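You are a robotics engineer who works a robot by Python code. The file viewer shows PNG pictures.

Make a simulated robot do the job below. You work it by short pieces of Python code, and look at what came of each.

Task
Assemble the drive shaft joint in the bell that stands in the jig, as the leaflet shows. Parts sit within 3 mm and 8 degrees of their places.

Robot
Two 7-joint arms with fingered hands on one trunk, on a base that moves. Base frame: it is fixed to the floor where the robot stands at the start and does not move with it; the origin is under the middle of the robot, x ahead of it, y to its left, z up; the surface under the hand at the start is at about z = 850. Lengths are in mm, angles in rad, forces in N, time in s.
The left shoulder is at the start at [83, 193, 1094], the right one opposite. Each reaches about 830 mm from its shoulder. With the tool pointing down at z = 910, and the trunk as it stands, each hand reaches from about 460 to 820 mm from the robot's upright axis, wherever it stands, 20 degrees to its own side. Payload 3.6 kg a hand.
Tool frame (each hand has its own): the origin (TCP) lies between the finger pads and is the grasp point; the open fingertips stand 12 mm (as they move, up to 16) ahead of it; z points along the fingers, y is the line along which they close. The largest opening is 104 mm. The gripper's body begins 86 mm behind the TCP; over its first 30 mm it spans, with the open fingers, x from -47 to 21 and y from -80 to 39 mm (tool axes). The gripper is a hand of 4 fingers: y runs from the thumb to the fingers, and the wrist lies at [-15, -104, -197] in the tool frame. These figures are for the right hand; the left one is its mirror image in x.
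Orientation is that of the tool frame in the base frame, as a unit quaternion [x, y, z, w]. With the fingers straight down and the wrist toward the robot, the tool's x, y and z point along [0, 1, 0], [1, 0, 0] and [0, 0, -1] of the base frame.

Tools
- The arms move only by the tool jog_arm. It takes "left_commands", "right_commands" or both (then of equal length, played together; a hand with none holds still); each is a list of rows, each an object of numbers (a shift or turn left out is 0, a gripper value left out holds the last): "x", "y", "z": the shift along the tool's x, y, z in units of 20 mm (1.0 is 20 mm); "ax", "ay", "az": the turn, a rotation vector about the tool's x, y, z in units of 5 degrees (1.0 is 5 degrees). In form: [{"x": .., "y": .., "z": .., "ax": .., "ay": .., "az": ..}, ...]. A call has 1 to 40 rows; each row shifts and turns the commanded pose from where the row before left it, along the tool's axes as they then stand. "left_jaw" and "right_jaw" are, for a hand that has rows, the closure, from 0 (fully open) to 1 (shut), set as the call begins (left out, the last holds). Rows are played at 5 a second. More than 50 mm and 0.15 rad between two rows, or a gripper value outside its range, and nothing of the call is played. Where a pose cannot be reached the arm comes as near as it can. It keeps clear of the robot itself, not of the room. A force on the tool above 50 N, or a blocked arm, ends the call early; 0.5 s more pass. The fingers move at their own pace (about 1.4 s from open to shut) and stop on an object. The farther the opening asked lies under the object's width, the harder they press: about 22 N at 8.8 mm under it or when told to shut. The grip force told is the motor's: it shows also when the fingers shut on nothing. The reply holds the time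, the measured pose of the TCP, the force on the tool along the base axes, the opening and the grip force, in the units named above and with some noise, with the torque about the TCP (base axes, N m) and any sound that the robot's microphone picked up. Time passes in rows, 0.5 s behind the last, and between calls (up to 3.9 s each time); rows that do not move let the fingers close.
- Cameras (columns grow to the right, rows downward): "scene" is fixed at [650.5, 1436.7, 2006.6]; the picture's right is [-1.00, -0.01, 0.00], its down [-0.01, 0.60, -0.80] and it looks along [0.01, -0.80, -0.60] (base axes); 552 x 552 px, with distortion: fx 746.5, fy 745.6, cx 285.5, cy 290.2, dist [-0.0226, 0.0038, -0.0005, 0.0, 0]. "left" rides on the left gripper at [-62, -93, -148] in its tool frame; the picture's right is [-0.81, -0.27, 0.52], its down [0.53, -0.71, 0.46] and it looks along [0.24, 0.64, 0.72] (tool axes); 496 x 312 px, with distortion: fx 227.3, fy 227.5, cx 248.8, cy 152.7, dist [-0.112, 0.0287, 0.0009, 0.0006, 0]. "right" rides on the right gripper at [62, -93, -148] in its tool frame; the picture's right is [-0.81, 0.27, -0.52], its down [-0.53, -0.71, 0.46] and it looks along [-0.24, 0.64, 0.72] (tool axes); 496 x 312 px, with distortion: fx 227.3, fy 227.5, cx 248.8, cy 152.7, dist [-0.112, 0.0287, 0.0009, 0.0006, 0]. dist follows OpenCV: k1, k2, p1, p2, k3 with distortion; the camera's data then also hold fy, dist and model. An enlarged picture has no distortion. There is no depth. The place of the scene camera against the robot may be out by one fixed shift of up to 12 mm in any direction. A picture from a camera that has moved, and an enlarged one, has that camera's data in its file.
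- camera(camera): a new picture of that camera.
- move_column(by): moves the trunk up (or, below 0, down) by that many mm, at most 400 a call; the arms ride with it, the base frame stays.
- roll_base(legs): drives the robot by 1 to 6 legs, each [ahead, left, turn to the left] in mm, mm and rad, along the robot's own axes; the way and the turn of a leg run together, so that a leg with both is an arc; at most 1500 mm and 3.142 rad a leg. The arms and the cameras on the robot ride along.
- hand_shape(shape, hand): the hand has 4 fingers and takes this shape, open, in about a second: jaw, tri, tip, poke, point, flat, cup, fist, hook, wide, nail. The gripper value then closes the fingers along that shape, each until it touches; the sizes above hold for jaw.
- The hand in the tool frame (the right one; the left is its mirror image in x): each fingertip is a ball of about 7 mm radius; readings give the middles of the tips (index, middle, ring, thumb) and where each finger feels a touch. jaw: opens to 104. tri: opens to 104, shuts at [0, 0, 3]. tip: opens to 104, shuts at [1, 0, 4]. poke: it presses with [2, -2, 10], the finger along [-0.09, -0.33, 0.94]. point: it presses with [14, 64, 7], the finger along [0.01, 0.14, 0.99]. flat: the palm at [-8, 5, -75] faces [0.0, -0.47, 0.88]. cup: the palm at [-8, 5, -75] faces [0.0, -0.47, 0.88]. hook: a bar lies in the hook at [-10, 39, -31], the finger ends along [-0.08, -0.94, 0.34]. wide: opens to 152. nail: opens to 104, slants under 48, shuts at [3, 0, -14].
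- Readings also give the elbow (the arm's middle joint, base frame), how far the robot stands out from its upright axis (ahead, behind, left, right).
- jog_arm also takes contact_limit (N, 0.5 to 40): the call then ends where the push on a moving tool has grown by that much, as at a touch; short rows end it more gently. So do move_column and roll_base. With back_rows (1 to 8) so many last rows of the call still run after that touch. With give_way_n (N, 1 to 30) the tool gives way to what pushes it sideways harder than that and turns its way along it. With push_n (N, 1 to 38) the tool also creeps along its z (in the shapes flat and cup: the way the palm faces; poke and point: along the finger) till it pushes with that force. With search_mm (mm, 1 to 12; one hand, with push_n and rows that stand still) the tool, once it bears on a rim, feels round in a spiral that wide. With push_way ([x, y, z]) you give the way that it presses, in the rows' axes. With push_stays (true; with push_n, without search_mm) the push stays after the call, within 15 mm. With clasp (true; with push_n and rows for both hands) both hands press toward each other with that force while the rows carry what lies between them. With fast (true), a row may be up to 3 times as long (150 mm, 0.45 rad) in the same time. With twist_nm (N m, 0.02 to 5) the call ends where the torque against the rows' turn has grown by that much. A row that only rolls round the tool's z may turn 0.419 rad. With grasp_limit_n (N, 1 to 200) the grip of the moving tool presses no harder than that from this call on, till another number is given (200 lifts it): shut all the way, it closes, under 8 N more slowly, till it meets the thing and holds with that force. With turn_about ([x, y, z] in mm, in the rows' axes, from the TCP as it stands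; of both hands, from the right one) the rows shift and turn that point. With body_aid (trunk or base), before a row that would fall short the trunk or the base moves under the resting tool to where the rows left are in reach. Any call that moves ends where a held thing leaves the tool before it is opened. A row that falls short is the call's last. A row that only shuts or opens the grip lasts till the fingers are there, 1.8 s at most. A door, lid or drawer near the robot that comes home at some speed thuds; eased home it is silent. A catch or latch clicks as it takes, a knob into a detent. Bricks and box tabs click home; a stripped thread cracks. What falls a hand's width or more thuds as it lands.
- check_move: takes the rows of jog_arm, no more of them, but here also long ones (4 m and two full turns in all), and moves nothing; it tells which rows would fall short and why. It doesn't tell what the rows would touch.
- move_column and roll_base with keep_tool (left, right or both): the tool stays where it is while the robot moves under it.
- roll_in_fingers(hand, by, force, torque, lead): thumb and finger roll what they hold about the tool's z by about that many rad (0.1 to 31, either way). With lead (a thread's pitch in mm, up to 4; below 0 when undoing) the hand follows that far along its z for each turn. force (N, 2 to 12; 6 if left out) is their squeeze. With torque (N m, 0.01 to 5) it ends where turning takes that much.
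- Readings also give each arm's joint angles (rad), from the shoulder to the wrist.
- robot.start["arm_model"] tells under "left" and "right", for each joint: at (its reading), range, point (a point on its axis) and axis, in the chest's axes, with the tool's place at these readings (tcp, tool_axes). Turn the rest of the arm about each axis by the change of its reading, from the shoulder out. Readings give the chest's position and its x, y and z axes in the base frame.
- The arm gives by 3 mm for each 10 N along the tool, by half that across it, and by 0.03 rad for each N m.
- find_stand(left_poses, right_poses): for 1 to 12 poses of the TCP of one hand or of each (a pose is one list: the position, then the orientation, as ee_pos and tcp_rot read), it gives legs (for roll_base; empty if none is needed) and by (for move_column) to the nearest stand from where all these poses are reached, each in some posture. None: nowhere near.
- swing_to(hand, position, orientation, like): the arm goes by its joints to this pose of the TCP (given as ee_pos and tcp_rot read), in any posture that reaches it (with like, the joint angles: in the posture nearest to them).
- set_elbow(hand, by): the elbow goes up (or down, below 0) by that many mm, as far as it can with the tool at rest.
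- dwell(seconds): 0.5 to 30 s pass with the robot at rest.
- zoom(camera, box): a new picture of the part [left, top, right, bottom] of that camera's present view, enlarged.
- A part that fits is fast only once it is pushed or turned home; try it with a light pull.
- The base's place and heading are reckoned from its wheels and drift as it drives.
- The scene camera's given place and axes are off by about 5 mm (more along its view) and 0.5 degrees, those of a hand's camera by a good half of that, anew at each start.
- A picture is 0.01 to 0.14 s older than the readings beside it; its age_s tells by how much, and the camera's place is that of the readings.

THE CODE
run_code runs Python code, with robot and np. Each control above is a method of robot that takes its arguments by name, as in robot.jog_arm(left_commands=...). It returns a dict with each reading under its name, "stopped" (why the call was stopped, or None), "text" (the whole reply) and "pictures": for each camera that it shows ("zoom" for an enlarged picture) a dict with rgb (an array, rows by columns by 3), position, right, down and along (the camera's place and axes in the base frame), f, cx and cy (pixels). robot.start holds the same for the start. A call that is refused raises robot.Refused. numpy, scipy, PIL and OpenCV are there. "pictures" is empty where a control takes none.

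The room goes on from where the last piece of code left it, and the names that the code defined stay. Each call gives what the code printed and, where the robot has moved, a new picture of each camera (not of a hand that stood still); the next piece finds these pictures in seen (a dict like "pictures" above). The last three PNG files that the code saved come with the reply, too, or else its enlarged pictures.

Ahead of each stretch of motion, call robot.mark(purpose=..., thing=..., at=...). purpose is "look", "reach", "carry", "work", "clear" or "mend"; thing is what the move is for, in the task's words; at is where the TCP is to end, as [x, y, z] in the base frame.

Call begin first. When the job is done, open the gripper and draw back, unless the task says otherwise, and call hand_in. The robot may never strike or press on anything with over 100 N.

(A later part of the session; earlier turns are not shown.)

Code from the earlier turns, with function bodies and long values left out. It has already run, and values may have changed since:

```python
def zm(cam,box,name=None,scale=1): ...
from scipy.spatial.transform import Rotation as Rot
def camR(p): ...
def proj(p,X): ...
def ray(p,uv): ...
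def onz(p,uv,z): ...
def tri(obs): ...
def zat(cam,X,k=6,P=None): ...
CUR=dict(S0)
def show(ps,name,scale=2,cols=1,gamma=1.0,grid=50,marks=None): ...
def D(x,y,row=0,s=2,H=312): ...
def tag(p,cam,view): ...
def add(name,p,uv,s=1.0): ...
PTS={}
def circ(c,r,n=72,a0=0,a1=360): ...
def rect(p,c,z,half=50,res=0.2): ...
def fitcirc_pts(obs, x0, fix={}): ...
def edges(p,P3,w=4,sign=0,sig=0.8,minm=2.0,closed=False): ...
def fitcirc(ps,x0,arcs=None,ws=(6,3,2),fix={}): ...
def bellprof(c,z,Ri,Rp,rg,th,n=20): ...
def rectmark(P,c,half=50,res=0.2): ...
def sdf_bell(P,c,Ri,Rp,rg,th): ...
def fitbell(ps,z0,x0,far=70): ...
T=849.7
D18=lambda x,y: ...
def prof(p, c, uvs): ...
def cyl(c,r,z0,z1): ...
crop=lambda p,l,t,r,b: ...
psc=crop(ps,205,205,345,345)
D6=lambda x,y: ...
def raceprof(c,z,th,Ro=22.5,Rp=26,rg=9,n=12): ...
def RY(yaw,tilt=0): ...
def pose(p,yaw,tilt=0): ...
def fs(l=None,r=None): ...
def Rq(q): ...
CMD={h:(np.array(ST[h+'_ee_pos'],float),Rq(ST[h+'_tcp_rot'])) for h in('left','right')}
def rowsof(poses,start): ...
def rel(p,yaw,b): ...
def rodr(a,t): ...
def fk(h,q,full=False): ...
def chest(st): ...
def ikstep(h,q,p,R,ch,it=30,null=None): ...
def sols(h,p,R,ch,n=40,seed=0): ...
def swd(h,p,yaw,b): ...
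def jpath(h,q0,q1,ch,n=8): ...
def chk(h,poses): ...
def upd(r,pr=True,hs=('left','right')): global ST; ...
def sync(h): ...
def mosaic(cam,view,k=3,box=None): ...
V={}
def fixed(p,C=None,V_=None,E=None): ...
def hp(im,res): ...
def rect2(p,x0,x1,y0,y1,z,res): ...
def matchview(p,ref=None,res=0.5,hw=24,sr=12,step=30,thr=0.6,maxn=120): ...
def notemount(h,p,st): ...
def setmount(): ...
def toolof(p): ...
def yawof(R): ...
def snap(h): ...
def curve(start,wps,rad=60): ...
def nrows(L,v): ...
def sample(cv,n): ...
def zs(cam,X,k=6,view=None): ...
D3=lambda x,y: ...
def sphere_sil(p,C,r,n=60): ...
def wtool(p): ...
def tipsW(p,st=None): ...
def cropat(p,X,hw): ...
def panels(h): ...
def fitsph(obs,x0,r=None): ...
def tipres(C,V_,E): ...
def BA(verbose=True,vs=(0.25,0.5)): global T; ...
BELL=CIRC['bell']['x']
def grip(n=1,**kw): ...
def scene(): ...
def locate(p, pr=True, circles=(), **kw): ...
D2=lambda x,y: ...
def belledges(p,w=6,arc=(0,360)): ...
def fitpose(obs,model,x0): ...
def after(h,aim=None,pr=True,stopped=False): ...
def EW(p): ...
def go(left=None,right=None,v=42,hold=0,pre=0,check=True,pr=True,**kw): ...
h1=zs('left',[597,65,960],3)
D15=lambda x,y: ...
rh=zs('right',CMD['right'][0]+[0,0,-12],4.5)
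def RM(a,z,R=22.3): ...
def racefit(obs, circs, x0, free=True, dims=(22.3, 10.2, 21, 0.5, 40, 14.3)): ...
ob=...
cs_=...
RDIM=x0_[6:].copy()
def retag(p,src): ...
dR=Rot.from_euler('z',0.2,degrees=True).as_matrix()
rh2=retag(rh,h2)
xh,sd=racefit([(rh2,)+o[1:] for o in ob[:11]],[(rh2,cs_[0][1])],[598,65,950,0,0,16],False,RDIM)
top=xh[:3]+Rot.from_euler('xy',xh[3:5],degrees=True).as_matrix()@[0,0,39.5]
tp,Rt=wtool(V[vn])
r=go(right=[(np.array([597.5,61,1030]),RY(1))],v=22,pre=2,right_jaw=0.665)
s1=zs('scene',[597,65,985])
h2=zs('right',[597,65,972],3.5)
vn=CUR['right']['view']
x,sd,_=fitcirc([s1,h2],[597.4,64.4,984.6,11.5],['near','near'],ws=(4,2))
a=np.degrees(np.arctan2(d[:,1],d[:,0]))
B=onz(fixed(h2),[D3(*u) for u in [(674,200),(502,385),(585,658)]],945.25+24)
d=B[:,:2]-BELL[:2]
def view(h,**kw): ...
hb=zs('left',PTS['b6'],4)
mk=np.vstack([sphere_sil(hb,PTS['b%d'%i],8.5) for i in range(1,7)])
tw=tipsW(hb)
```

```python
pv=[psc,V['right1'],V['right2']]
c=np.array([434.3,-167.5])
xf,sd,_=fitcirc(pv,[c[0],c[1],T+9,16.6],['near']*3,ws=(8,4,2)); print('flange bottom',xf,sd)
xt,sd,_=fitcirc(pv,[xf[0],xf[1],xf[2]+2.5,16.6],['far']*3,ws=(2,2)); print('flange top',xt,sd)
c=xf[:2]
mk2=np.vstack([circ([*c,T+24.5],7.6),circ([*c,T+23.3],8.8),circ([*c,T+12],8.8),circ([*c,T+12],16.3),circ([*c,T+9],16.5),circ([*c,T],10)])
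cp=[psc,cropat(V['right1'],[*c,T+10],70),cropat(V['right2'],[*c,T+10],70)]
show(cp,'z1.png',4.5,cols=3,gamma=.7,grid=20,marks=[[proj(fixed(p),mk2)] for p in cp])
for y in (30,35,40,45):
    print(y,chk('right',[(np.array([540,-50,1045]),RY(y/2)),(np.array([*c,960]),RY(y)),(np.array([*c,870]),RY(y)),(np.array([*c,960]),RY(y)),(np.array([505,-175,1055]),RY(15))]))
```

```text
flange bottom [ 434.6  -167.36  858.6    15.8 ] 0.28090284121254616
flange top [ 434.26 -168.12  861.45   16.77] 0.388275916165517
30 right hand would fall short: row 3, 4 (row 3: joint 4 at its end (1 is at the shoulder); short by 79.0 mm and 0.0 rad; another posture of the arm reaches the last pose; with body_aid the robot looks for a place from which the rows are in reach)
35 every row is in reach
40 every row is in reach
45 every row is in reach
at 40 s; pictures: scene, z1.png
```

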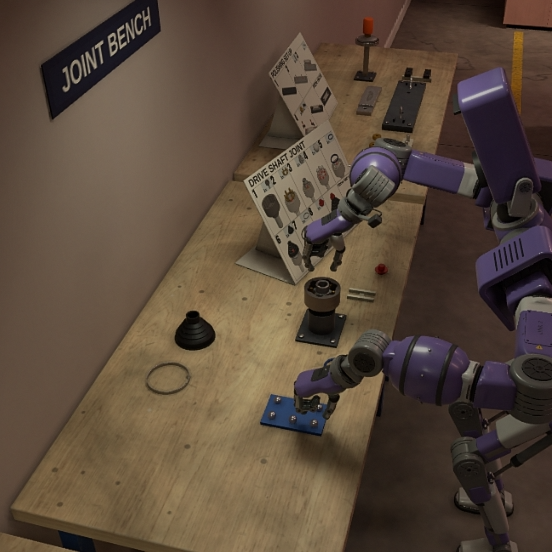

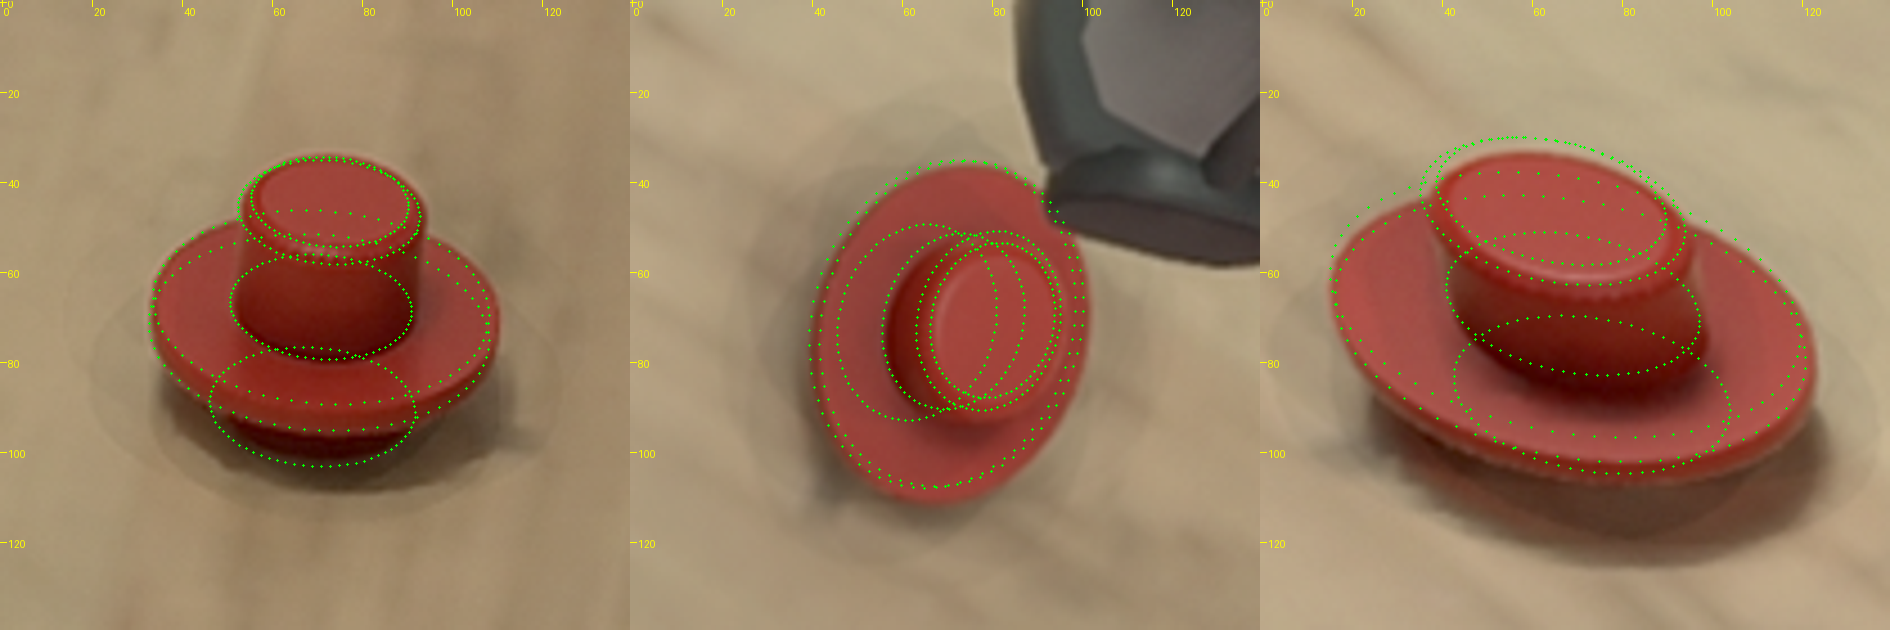

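```python
CMD['right']=wtool(V['right12'])
def ballpose(b,yaw,z): 
    R=RY(yaw); return (np.array([b[0],b[1],z])+R@[0.5,0.6,0],R)
robot.mark(purpose='reach',thing='ball 1 (left hand) and plug (right hand)',at=[620.9,381.1,870])
r=go(left=[ballpose(PTS['b6'],-14.3,888)+(5,),ballpose(PTS['b6'],-14.3,870.0)],right=[([520,-70,1040],RY(22),80),([440,-162,960],RY(40),40),([434.2,-168.5,905],RY(40))],v=38,hold=2,right_jaw=0.665)
scene(); view('left'); view('right')
hb=zs('left',PTS['b6'],4); s1=zs('scene',PTS['b6']); hp_=zs('right',[434,-168,865],4); s2=zs('scene',[434,-168,880])
show([cropat(s1,PTS['b6'],120),cropat(s2,[434,-168,880],120)],'z1.png',3,cols=2,gamma=.6); show([hb],'z2.png',2,gamma=.7); show([hp_],'z3.png',3,gamma=.7)
```

```text
t 43.3 stopped None
left [620.6 381.6 870.5] yaw -13.8 z [0.007, -0.005, -1.0] F [0.8, 0.0, 2.6] gap 30.3 grip 0.2 
   tips [[0.1, 21.7, 3.8], [9.0, -4.1, -46.9], [24.8, -7.7, -55.3], [0.4, -24.3, 3.0]] 
   q [-0.171, 1.616, 0.653, 1.852, 1.421, -0.829, 0.26] elb [251.2, 517.1, 1097.7]
right [ 434.  -168.3  905.8] yaw 39.9 z [0.001, -0.003, -1.0] F [-0.2, 0.2, 0.1] gap 34.4 grip 0.0 
   tips [[-0.1, 23.7, 4.4], [-9.5, -4.9, -47.0], [-25.5, -6.6, -55.6], [0.1, -26.0, 2.5]] 
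   q [1.785, 1.309, -1.115, 2.489, -1.777, 1.098, -2.765] elb [192.9, -478.4, 1064.5]
  > left_touch: [[-3.0, 24.0, 12.4], -, -, -]
  > left joints allow a turn about the tool's z of: [2.793, -2.967]
  > right joints allow a turn about the tool's z of: [0.0, 0.0]
   left11 tool by cam [622.07 380.57 870.36] yaw -13.91 z [0.004, -0.0044, -1.0] cmd [620.94 381.11 870.  ]
   right13 tool by cam [ 433.09 -167.6   905.4 ] yaw 40.04 z [-0.0007, -0.0025, -1.0] cmd [ 434.2 -168.5  905. ]
left12 104 ncc 0.94 shift [-0.17 -0.08] [0.24 0.75]
  corr [-0.05  0.   -0.17 -0.02 -0.96 -0.15] res 0.5 tool [622.05 380.72 870.59] yaw -13.87
right14 120 ncc 0.98 shift [-1.59  0.08] [0.2  0.29]
  corr [0.89 0.4  0.49 1.3  1.56 0.05] res 0.37 tool [ 434.26 -168.14  905.54] yaw 40.04
at 43 s; pictures: scene, right, left, z1.png, z2.png, z3.png
```

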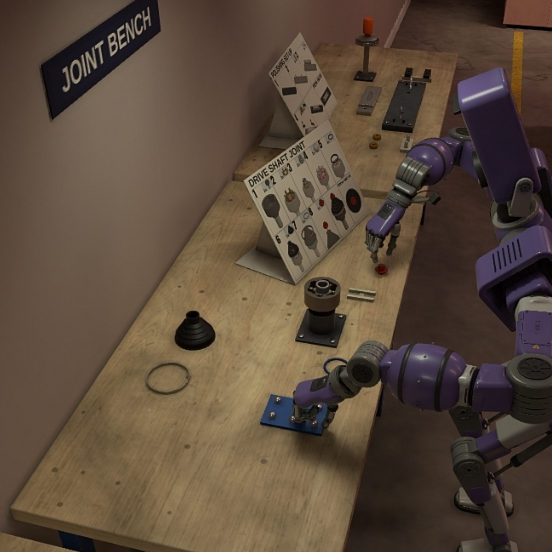

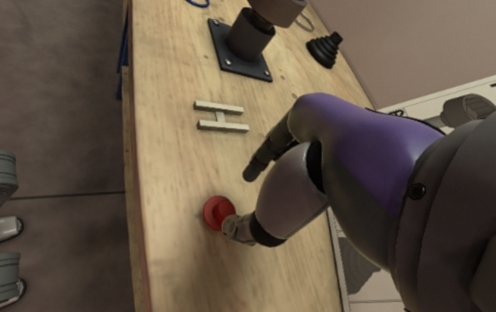

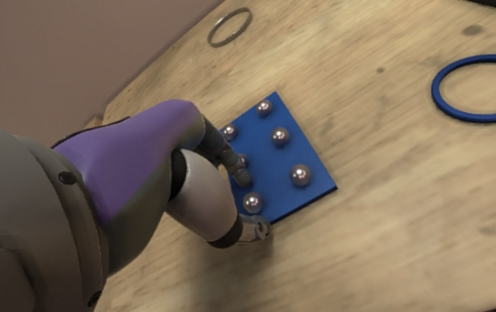

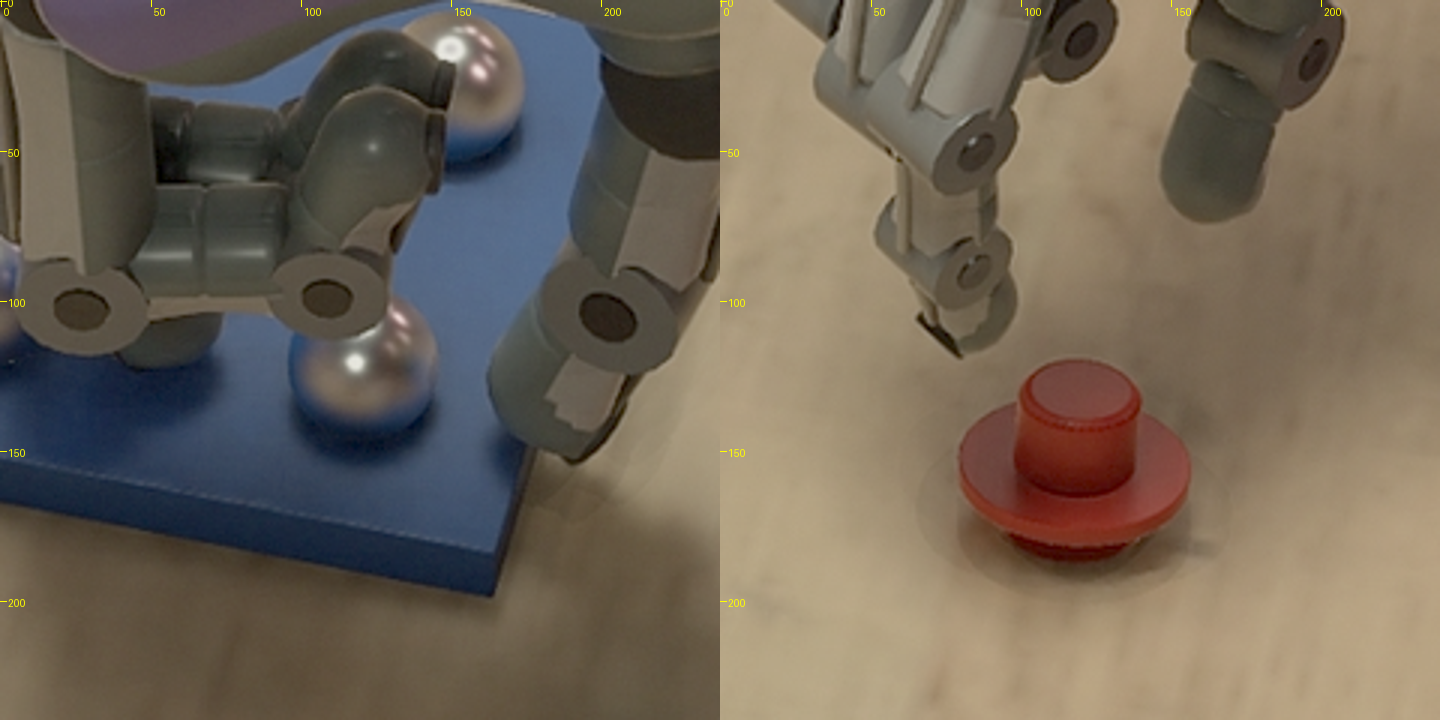

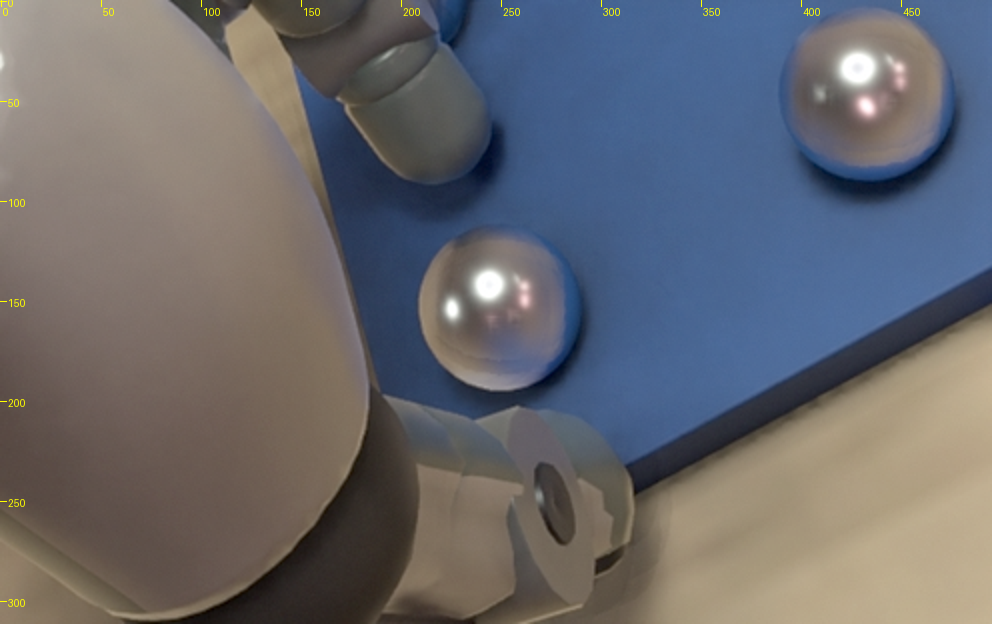

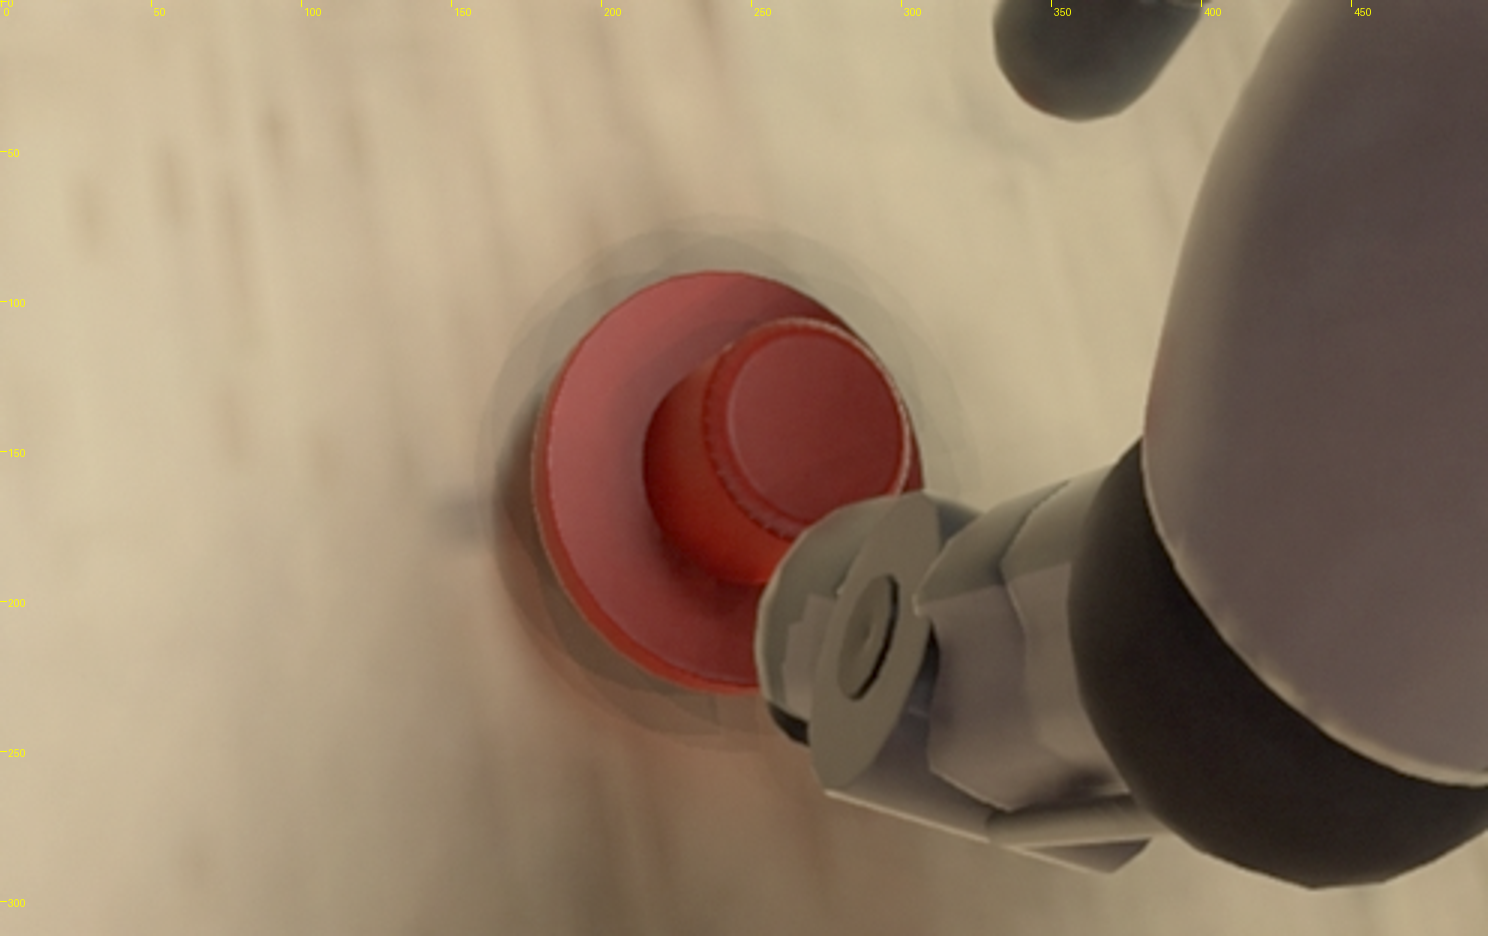

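```python
c2=cropat(s2,[434,-168,880],120); Ds=lambda x,y:D(x-720,y,0,3)
xa,sd=fitcirc_pts([(hp_,[D3(*u) for u in [(730,412),(760,350),(815,331),(870,360),(900,430),(745,470),(790,515)]]),(c2,[Ds(*u) for u in [(1026,390),(1080,362),(1135,392),(1080,420)]])],[434,-168,873,7.5]); print('knob top',xa,sd)
xb,sd=fitcirc_pts([(hp_,[D3(*u) for u in [(549,450),(580,360),(650,290),(720,272),(790,288),(570,560),(650,655),(740,682)]]),(c2,[Ds(*u) for u in [(961,458),(1189,468),(1075,528),(1000,410),(1150,415)]])],[434,-168,862,16]); print('flange top',xb,sd)
xc,sd=fitcirc_pts([(hp_,[D3(*u) for u in [(643,465),(655,410),(665,530),(710,570),(755,583)]]),(c2,[Ds(*u) for u in [(1014,462),(1076,496),(1136,466)]])],[434,-168,862,9],fix={2:xb[2]}); print('knob foot',xc,sd)
xd,sd=fitcirc_pts([(c2,[Ds(*u) for u in [(1015,540),(1040,555),(1075,560),(1110,554),(1138,540)]])],[434,-168,T,10],fix={0:xb[0],1:xb[1],2:T}); print('stem foot',xd,sd,T)
```

```text
knob top [ 434.35 -168.52  874.48    7.5 ] 0.24599496669877682
flange top [ 433.91 -168.55  861.76   16.67] 0.1872584870869367
knob foot [ 434.05 -168.58  861.76    8.82] 0.12116873444792339
stem foot [ 433.91 -168.55  850.68    9.49] 0.35792502224504025 850.6811985909302
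at 43 s; pictures: none, as the robot has not moved
```

```python
PLUG=np.array([434.1,-168.55])
R=RY(40); pt=np.r_[PLUG,875.3]-R@[0.7,-0.6,0]
CMD['left']=(CMD['left'][0]-[0,0,0.6],CMD['left'][1])   # the command lies 0.6 mm under the touching tool
r=go(left=[ballpose(PTS['b6'],-14,871.1)],right=[(pt+[0,0,15],R,5),(pt,R)],v=16,hold=2)
view('left'); view('right')
print('ball in tool',CMD['left'][1].T@(PTS['b6']-CMD['left'][0]),'plug in tool',CMD['right'][1].T@(np.r_[PLUG,874.5]-CMD['right'][0]))
hb=zs('left',PTS['b6'],4); hp_=zs('right',[434,-168,865],4); show([hb,hp_],'z1.png',1.8,cols=2,gamma=.7)
```

```text
t 44.7 stopped None
left [619.3 380.3 869.9] yaw -13.8 z [-0.002, 0.003, -1.0] F [0.2, 1.1, 0.6] gap 31.8 grip 0.0 
   tips [[0.1, 24.1, 3.7], [9.0, -4.1, -46.9], [24.8, -7.7, -55.3], [0.4, -24.3, 3.0]] 
   q [-0.166, 1.614, 0.654, 1.859, 1.412, -0.846, 0.265] elb [251.1, 515.5, 1097.4]
right [ 437.1 -170.8  876.7] yaw 39.9 z [0.001, -0.003, -1.0] F [0.6, 0.3, -0.5] gap 34.4 grip 0.0 
   tips [[-0.1, 23.7, 4.4], [-9.5, -4.9, -47.0], [-25.5, -6.6, -55.6], [0.1, -26.0, 2.5]] 
   q [1.751, 1.323, -1.208, 2.482, -1.874, 1.021, -2.768] elb [187.4, -479.2, 1055.6]
  > left_touch: [[-4.0, 25.9, 12.3], -, -, -]
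  > left joints allow a turn about the tool's z of: [2.793, -2.967]
  > right joints allow a turn about the tool's z of: [0.0, 0.0]
   left13 tool by cam [619.56 381.22 871.35] yaw -13.81 z [-0.0017, 0.0035, -1.0] cmd [620.94 381.12 871.1 ]
   right15 tool by cam [ 435.27 -169.11  876.12] yaw 40.11 z [0.0013, -0.002, -1.0] cmd [ 435.01 -168.7   875.3 ]
left14 101 ncc 0.94 shift [0.2  0.22] [0.39 0.56]
  corr [ 0.45 -0.29  0.59 -0.51  0.84  0.9 ] res 0.52 tool [619.8  380.72 870.73] yaw -13.86
right16 120 ncc 0.97 shift [-0.65  1.46] [0.16 0.37]
  corr [ 0.8   0.87  0.12 -1.    0.51  1.15] res 0.35 tool [ 435.74 -170.37  876.03] yaw 40.02
ball in tool [0.14 0.44 6.55] plug in tool [ 2.45 -0.08  1.52]
at 45 s; pictures: scene, right, z1.png
```

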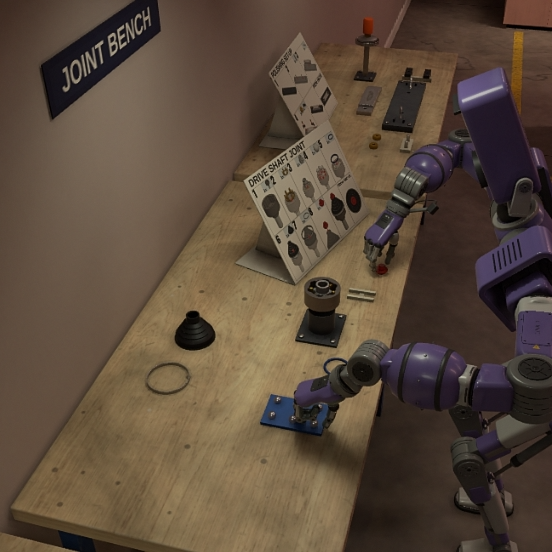

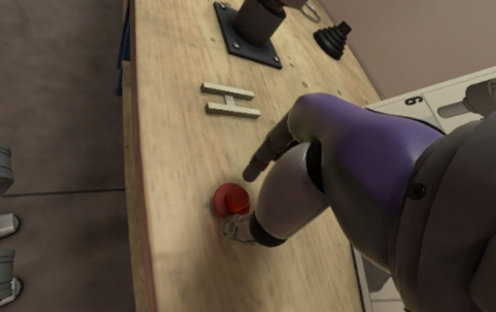

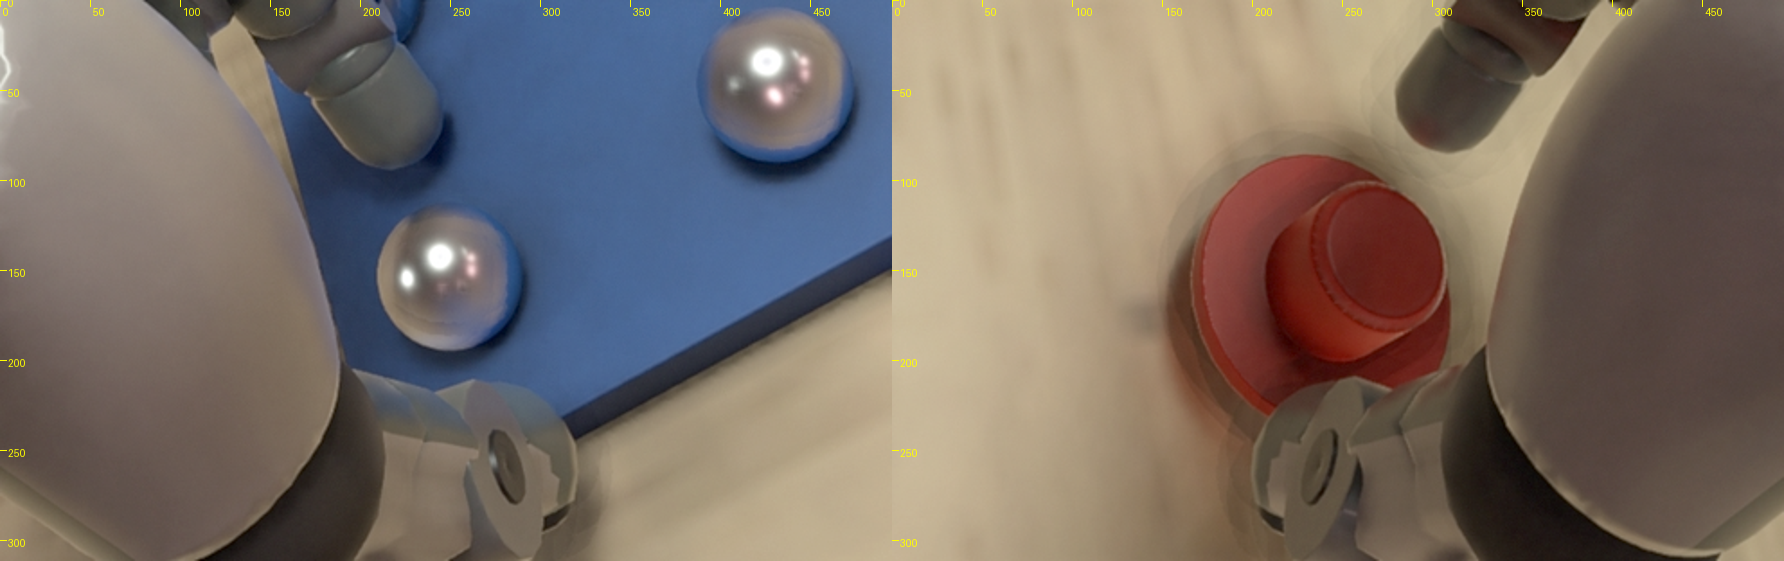

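```python
r=upd(robot.jog_arm(left_commands=[{'z':-0.015},{},{},{}],right_commands=[{'x':1.5/20,'z':0.6/20},{},{},{}],left_jaw=1.0,grasp_limit_n=8))
view('left'); view('right')
print('plug in tool',CMD['right'][1].T@(np.r_[PLUG,874.5]-CMD['right'][0]))
scene(); s1=zs('scene',PTS['b6'])
hb=zs('left',PTS['b6'],4); hp_=zs('right',[434,-168,865],4); show([hb,hp_],'z1.png',1.8,cols=2,gamma=.7); show([cropat(s1,PTS['b6'],120)],'z2.png',3,gamma=.6)
```

```text
t 46.0 stopped None
left [619.8 380.  870.2] yaw -13.8 z [-0.002, 0.003, -1.0] F [0.9, -0.7, 0.2] gap 12.4 grip 8.2 
   tips [[-0.1, 12.7, 3.9], [8.8, -4.0, -48.9], [25.7, -7.2, -57.4], [-0.5, -13.2, 3.2]] 
   q [-0.166, 1.616, 0.654, 1.859, 1.414, -0.846, 0.267] elb [251.1, 515.5, 1097.4]
right [ 434.  -167.6  874.5] yaw 39.9 z [0.001, -0.003, -1.0] F [0.0, -0.2, 0.7] gap 34.4 grip 0.0 
   tips [[-0.1, 23.7, 4.4], [-9.5, -4.9, -47.0], [-25.5, -6.6, -55.6], [0.1, -26.0, 2.5]] 
   q [1.749, 1.321, -1.208, 2.487, -1.883, 1.021, -2.759] elb [189.2, -474.4, 1058.6]
  > left_touch: [[0.0, 10.0, 6.2], -, -, [0.5, -8.1, 5.3]]
  > left joints allow a turn about the tool's z of: [2.793, -2.967]
  > right joints allow a turn about the tool's z of: [0.0, 0.0]
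left15 104 ncc 0.94 shift [0.16 0.16] [0.42 0.62]
  corr [ 0.42 -0.38  0.61 -0.74  0.64  1.43] res 0.56 tool [620.27 380.44 871.18] yaw -13.88
right17 120 ncc 0.96 shift [-1.19  0.24] [0.28 0.56]
  corr [ 0.97  0.44 -0.4  -0.33  0.62  1.  ] res 0.4 tool [ 434.95 -168.97  875.  ] yaw 40.01
plug in tool [ 0.87 -0.38  0.49]
at 46 s; pictures: scene, left, z1.png, z2.png
```

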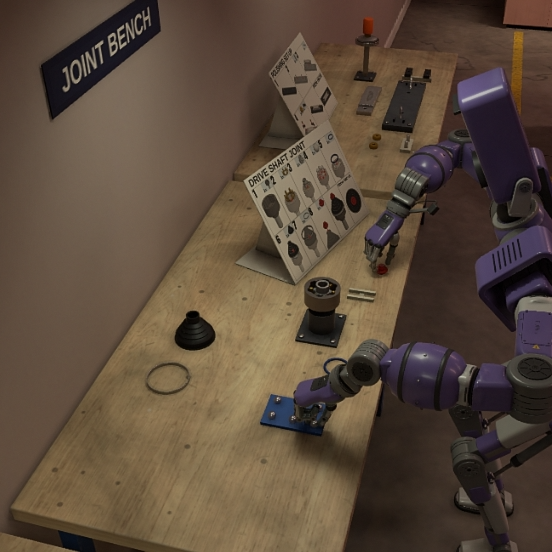

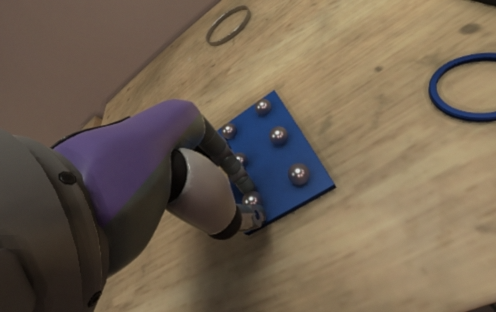

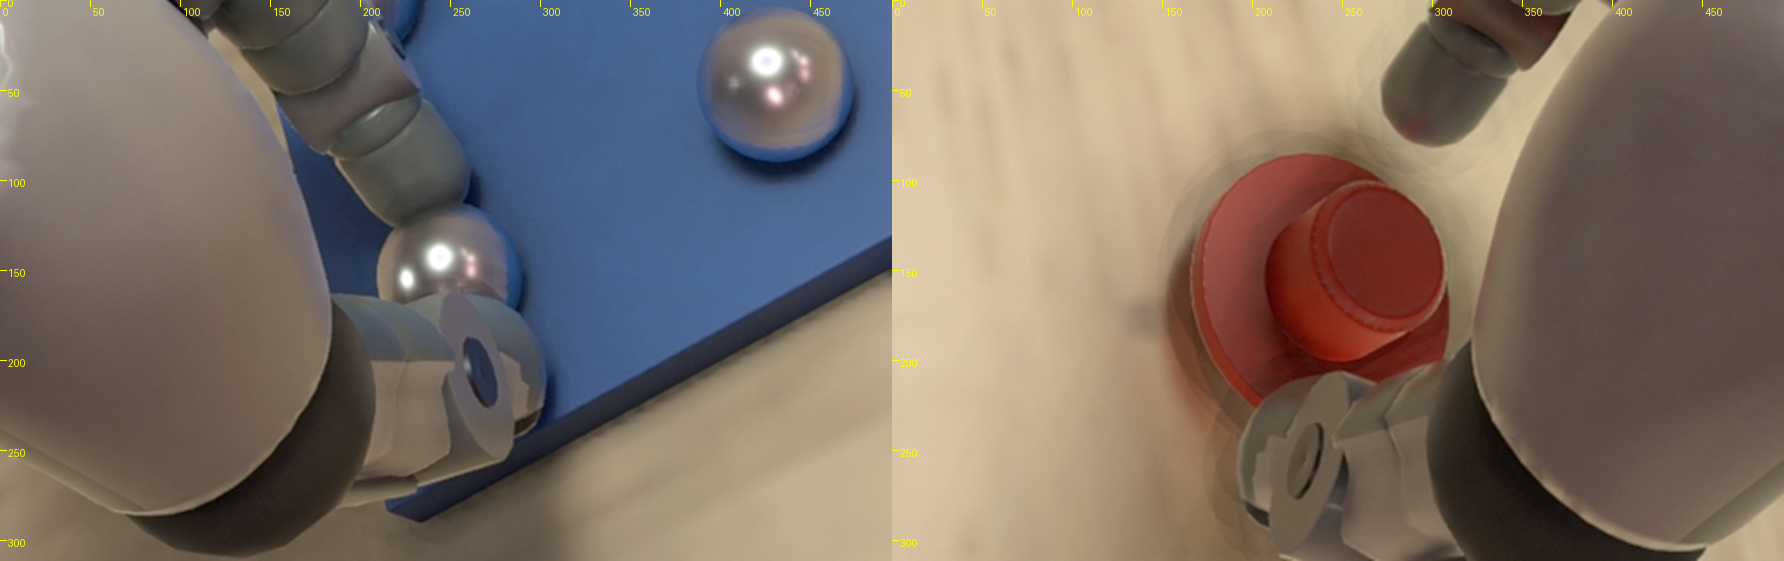

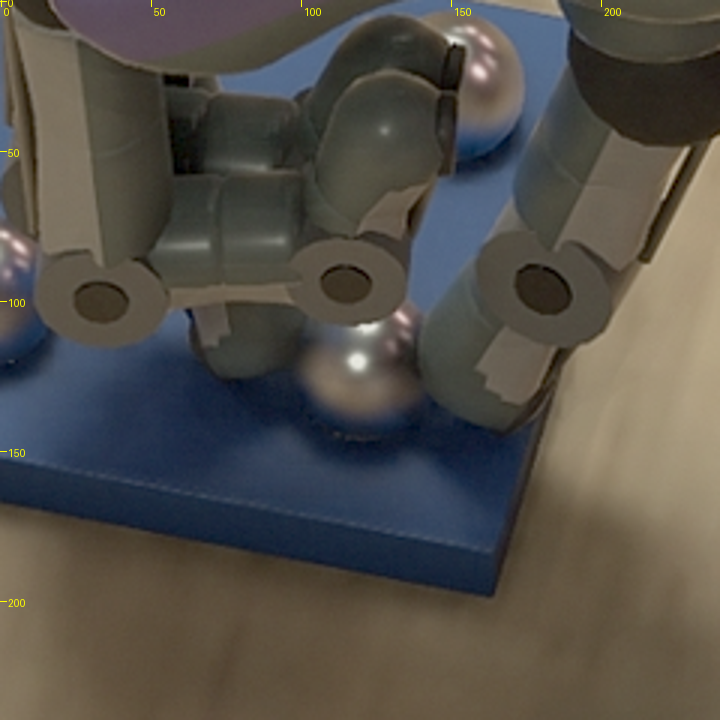

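```python
robot.mark(purpose='carry',thing='ball 1',at=[603.8,89.8,990])
r=upd(robot.jog_arm(left_commands=[{'z':-0.15},{'z':-0.3},{'z':-0.3},{}],right_commands=[{},{},{},{}],right_jaw=1.0,grasp_limit_n=8))
view('left'); after('right')
scene(); s1=zs('scene',PTS['b6']); s2=zs('scene',[434,-168,870])
hb=zs('left',PTS['b6']+[0,0,15],4); hp_=zs('right',[434,-168,865],4); show([hb,hp_],'z1.png',1.8,cols=2,gamma=.7); show([cropat(s1,PTS['b6'],120),cropat(s2,[434,-168,870],120)],'z2.png',3,cols=2,gamma=.6)
```

```text
t 47.3 stopped None
left [618.5 380.3 886.2] yaw -13.8 z [-0.002, 0.003, -1.0] F [0.3, 0.7, -0.1] gap 11.8 grip 7.6 
   tips [[-1.0, 13.2, 4.5], [8.9, -3.1, -58.4], [24.7, -5.7, -65.5], [-0.5, -13.2, 3.2]] 
   q [-0.136, 1.611, 0.674, 1.861, 1.433, -0.895, 0.255] elb [247.6, 513.8, 1097.9]
right [ 433.9 -167.5  874.6] yaw 39.9 z [0.001, -0.003, -1.0] F [0.2, -0.1, 0.2] gap 14.4 grip 7.8 
   tips [[1.5, 12.5, 3.9], [-9.0, -3.2, -48.2], [-25.1, -7.0, -57.6], [0.4, -15.8, 2.8]] 
   q [1.749, 1.321, -1.208, 2.487, -1.883, 1.021, -2.759] elb [189.2, -474.4, 1058.6]
  > left_touch: [[-0.5, 9.0, 4.5], -, -, [0.1, -7.2, 4.7]]
  > right_touch: [[-0.1, 7.8, 4.2], -, -, [0.7, -10.0, 3.0]]
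  > left joints allow a turn about the tool's z of: [2.793, -2.967]
  > right joints allow a turn about the tool's z of: [0.0, 0.0]
left16 120 ncc 0.96 shift [0.81 0.45] [0.15 0.31]
  corr [ 0.93 -0.1  -0.31 -1.07 -0.48 -0.23] res 0.53 tool [619.98 380.7  885.98] yaw -13.88
   right18 tool by cam [ 434.46 -167.98  874.39] yaw 40.08 z [0.0019, -0.0022, -1.0] cmd [ 434.95 -168.97  875.  ]
at 47 s; pictures: scene, right, left, z1.png, z2.png
```

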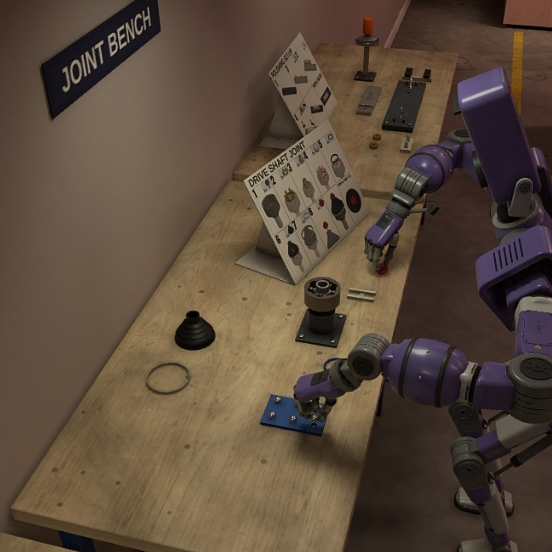

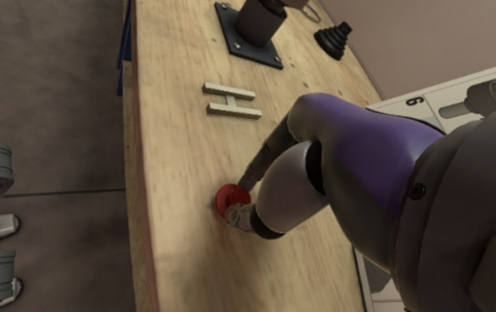

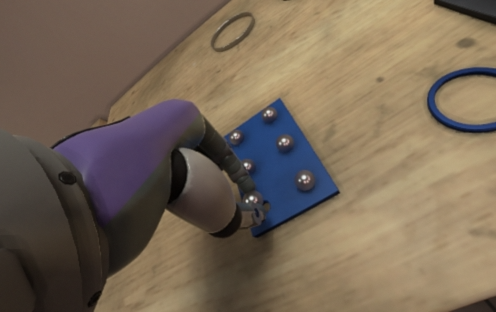

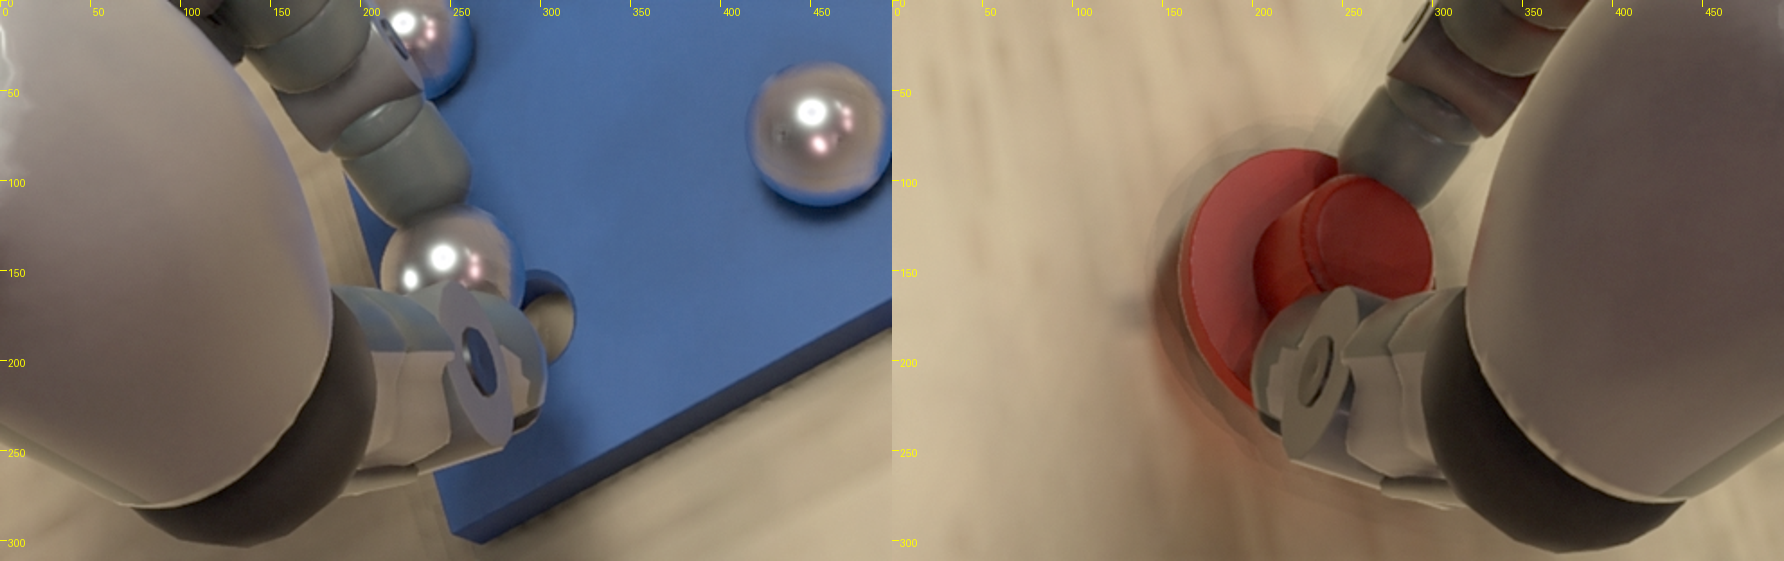

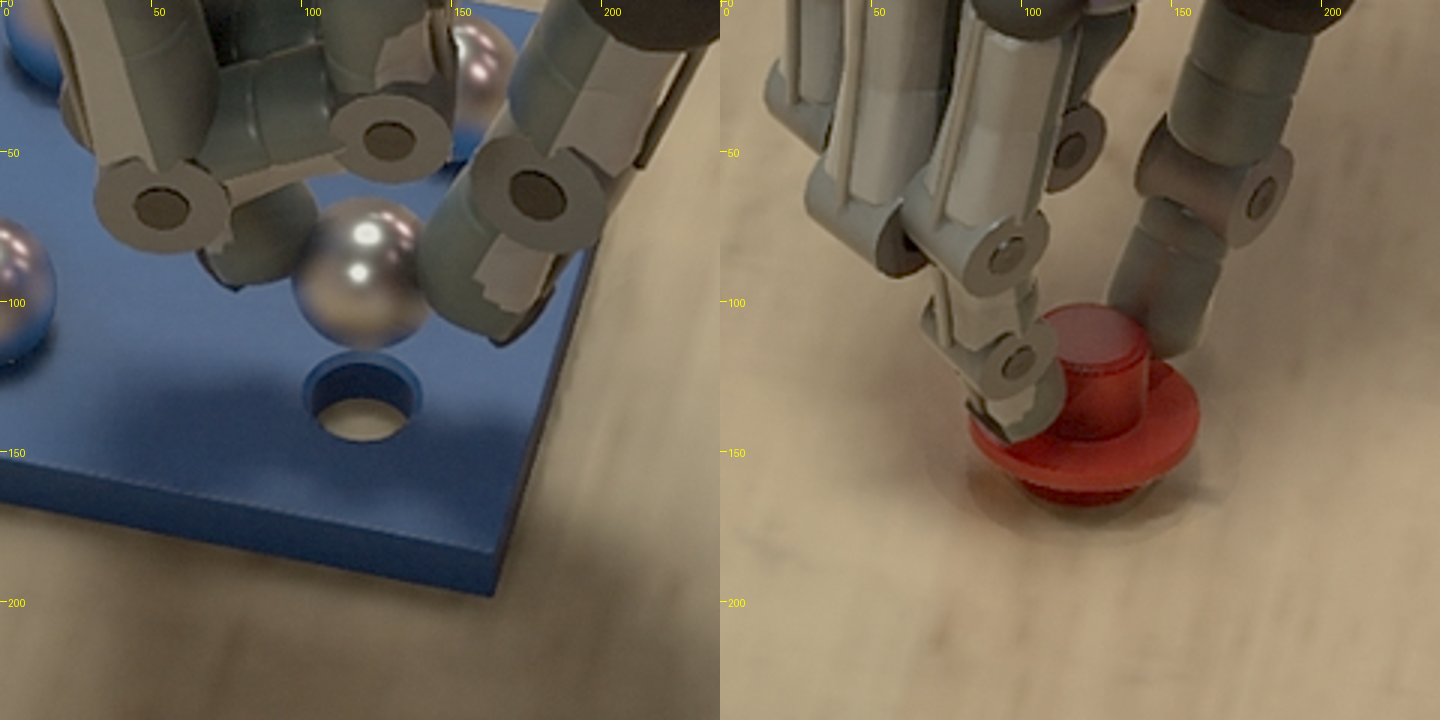

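```python
AX=np.array([597.4,64.4])
def pocket(a): return np.r_[AX+26*np.array([np.cos(np.radians(a)),np.sin(np.radians(a))])]
BT=np.array([-0.2,0.6,7.0])
def over(a,yaw,z): R=RY(yaw); return (np.r_[pocket(a),z]-R@[BT[0],BT[1],0],R)
g=over(76,-14,1000)
r=go(left=[([618,340,990],RY(-14),70),(g[0]+[2,22,22],RY(-14),40),g],right=[([440,-170,990],RY(38),60),([505,-175,1055],RY(15))],v=36,hold=2)
def lookbell(arcL=(170,350),arcR=(150,330)):
    global s1,h1,h2
    scene(); s1=zs('scene',[597,65,985])
    for h,arc in (('left',arcL),('right',arcR)):
        view(h)
    h1=zs('left',[597,65,975],3); h2=zs('right',[597,65,980],4.5)
lookbell()
bw=CMD['left'][0]+CMD['left'][1]@BT; print('ball',bw,'pocket',pocket(76))
c1=cropat(s1,[597,65,985],140)
mk=lambda p:[proj(fixed(p),sphere_sil(p,bw,8.5)),(proj(fixed(p),circ(BELL[:3],BELL[3])),(255,0,0))]
show([c1],'z1.png',3.5,gamma=.6,marks=[mk(c1)]); show([h1,h2],'z2.png',2,cols=2,gamma=.6,marks=[mk(h1),mk(h2)])
```

```text
t 50.2 stopped None
left [603.3  89.9 997.7] yaw -14.1 z [0.001, -0.004, -1.0] F [0.2, -0.2, -0.4] gap 11.7 grip 8.8 
   tips [[-1.0, 13.2, 4.5], [8.2, -1.4, -59.3], [24.8, -3.5, -66.0], [-0.5, -13.2, 3.2]] 
   q [-0.206, 2.381, 0.974, 2.07, 1.438, -1.011, 1.206] elb [379.4, 384.5, 1251.9]
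right [ 504.2 -175.3 1054. ] yaw 15.1 z [-0.003, -0.0, -1.0] F [0.0, -0.4, -0.3] gap 14.5 grip 8.4 
   tips [[1.5, 12.5, 3.9], [-8.1, -2.8, -58.7], [-24.4, -5.4, -65.5], [-0.4, -14.7, 2.0]] 
   q [2.206, 0.995, -1.031, 2.19, -1.667, 1.587, -2.353] elb [282.4, -443.3, 1113.8]
  > left_touch: [[-1.3, 9.2, 5.3], -, -, [0.4, -7.5, 5.0]]
  > right_touch: [[0.7, 8.1, 3.5], -, -, [0.0, -9.6, 3.1]]
  > left joints allow a turn about the tool's z of: [2.094, -0.873]
  > right joints allow a turn about the tool's z of: [5.585, -0.524]
   left17 tool by cam [604.13  91.21 999.18] yaw -14.28 z [-0.0006, -0.0016, -1.0] cmd [ 603.16   89.97 1000.  ]
   right19 tool by cam [ 503.96 -174.73 1054.39] yaw 15.21 z [-0.0057, -0.0027, -1.0] cmd [ 505. -175. 1055.]
left18 120 ncc 0.99 shift [0.54 0.84] [0.1  0.19]
  corr [ 1.2  -0.65 -0.29 -1.11 -0.45 -1.  ] res 0.33 tool [603.63  90.05 999.03] yaw -14.19
right20 120 ncc 0.98 shift [-0.75  0.27] [0.42 0.39]
  corr [ 0.59  0.56 -0.3   0.78  0.39  1.72] res 0.4 tool [ 503.83 -175.43 1054.71] yaw 15.15
ball [604.15  89.7  992.03] pocket [603.69  89.63]
at 50 s; pictures: scene, right, left, z1.png, z2.png
```

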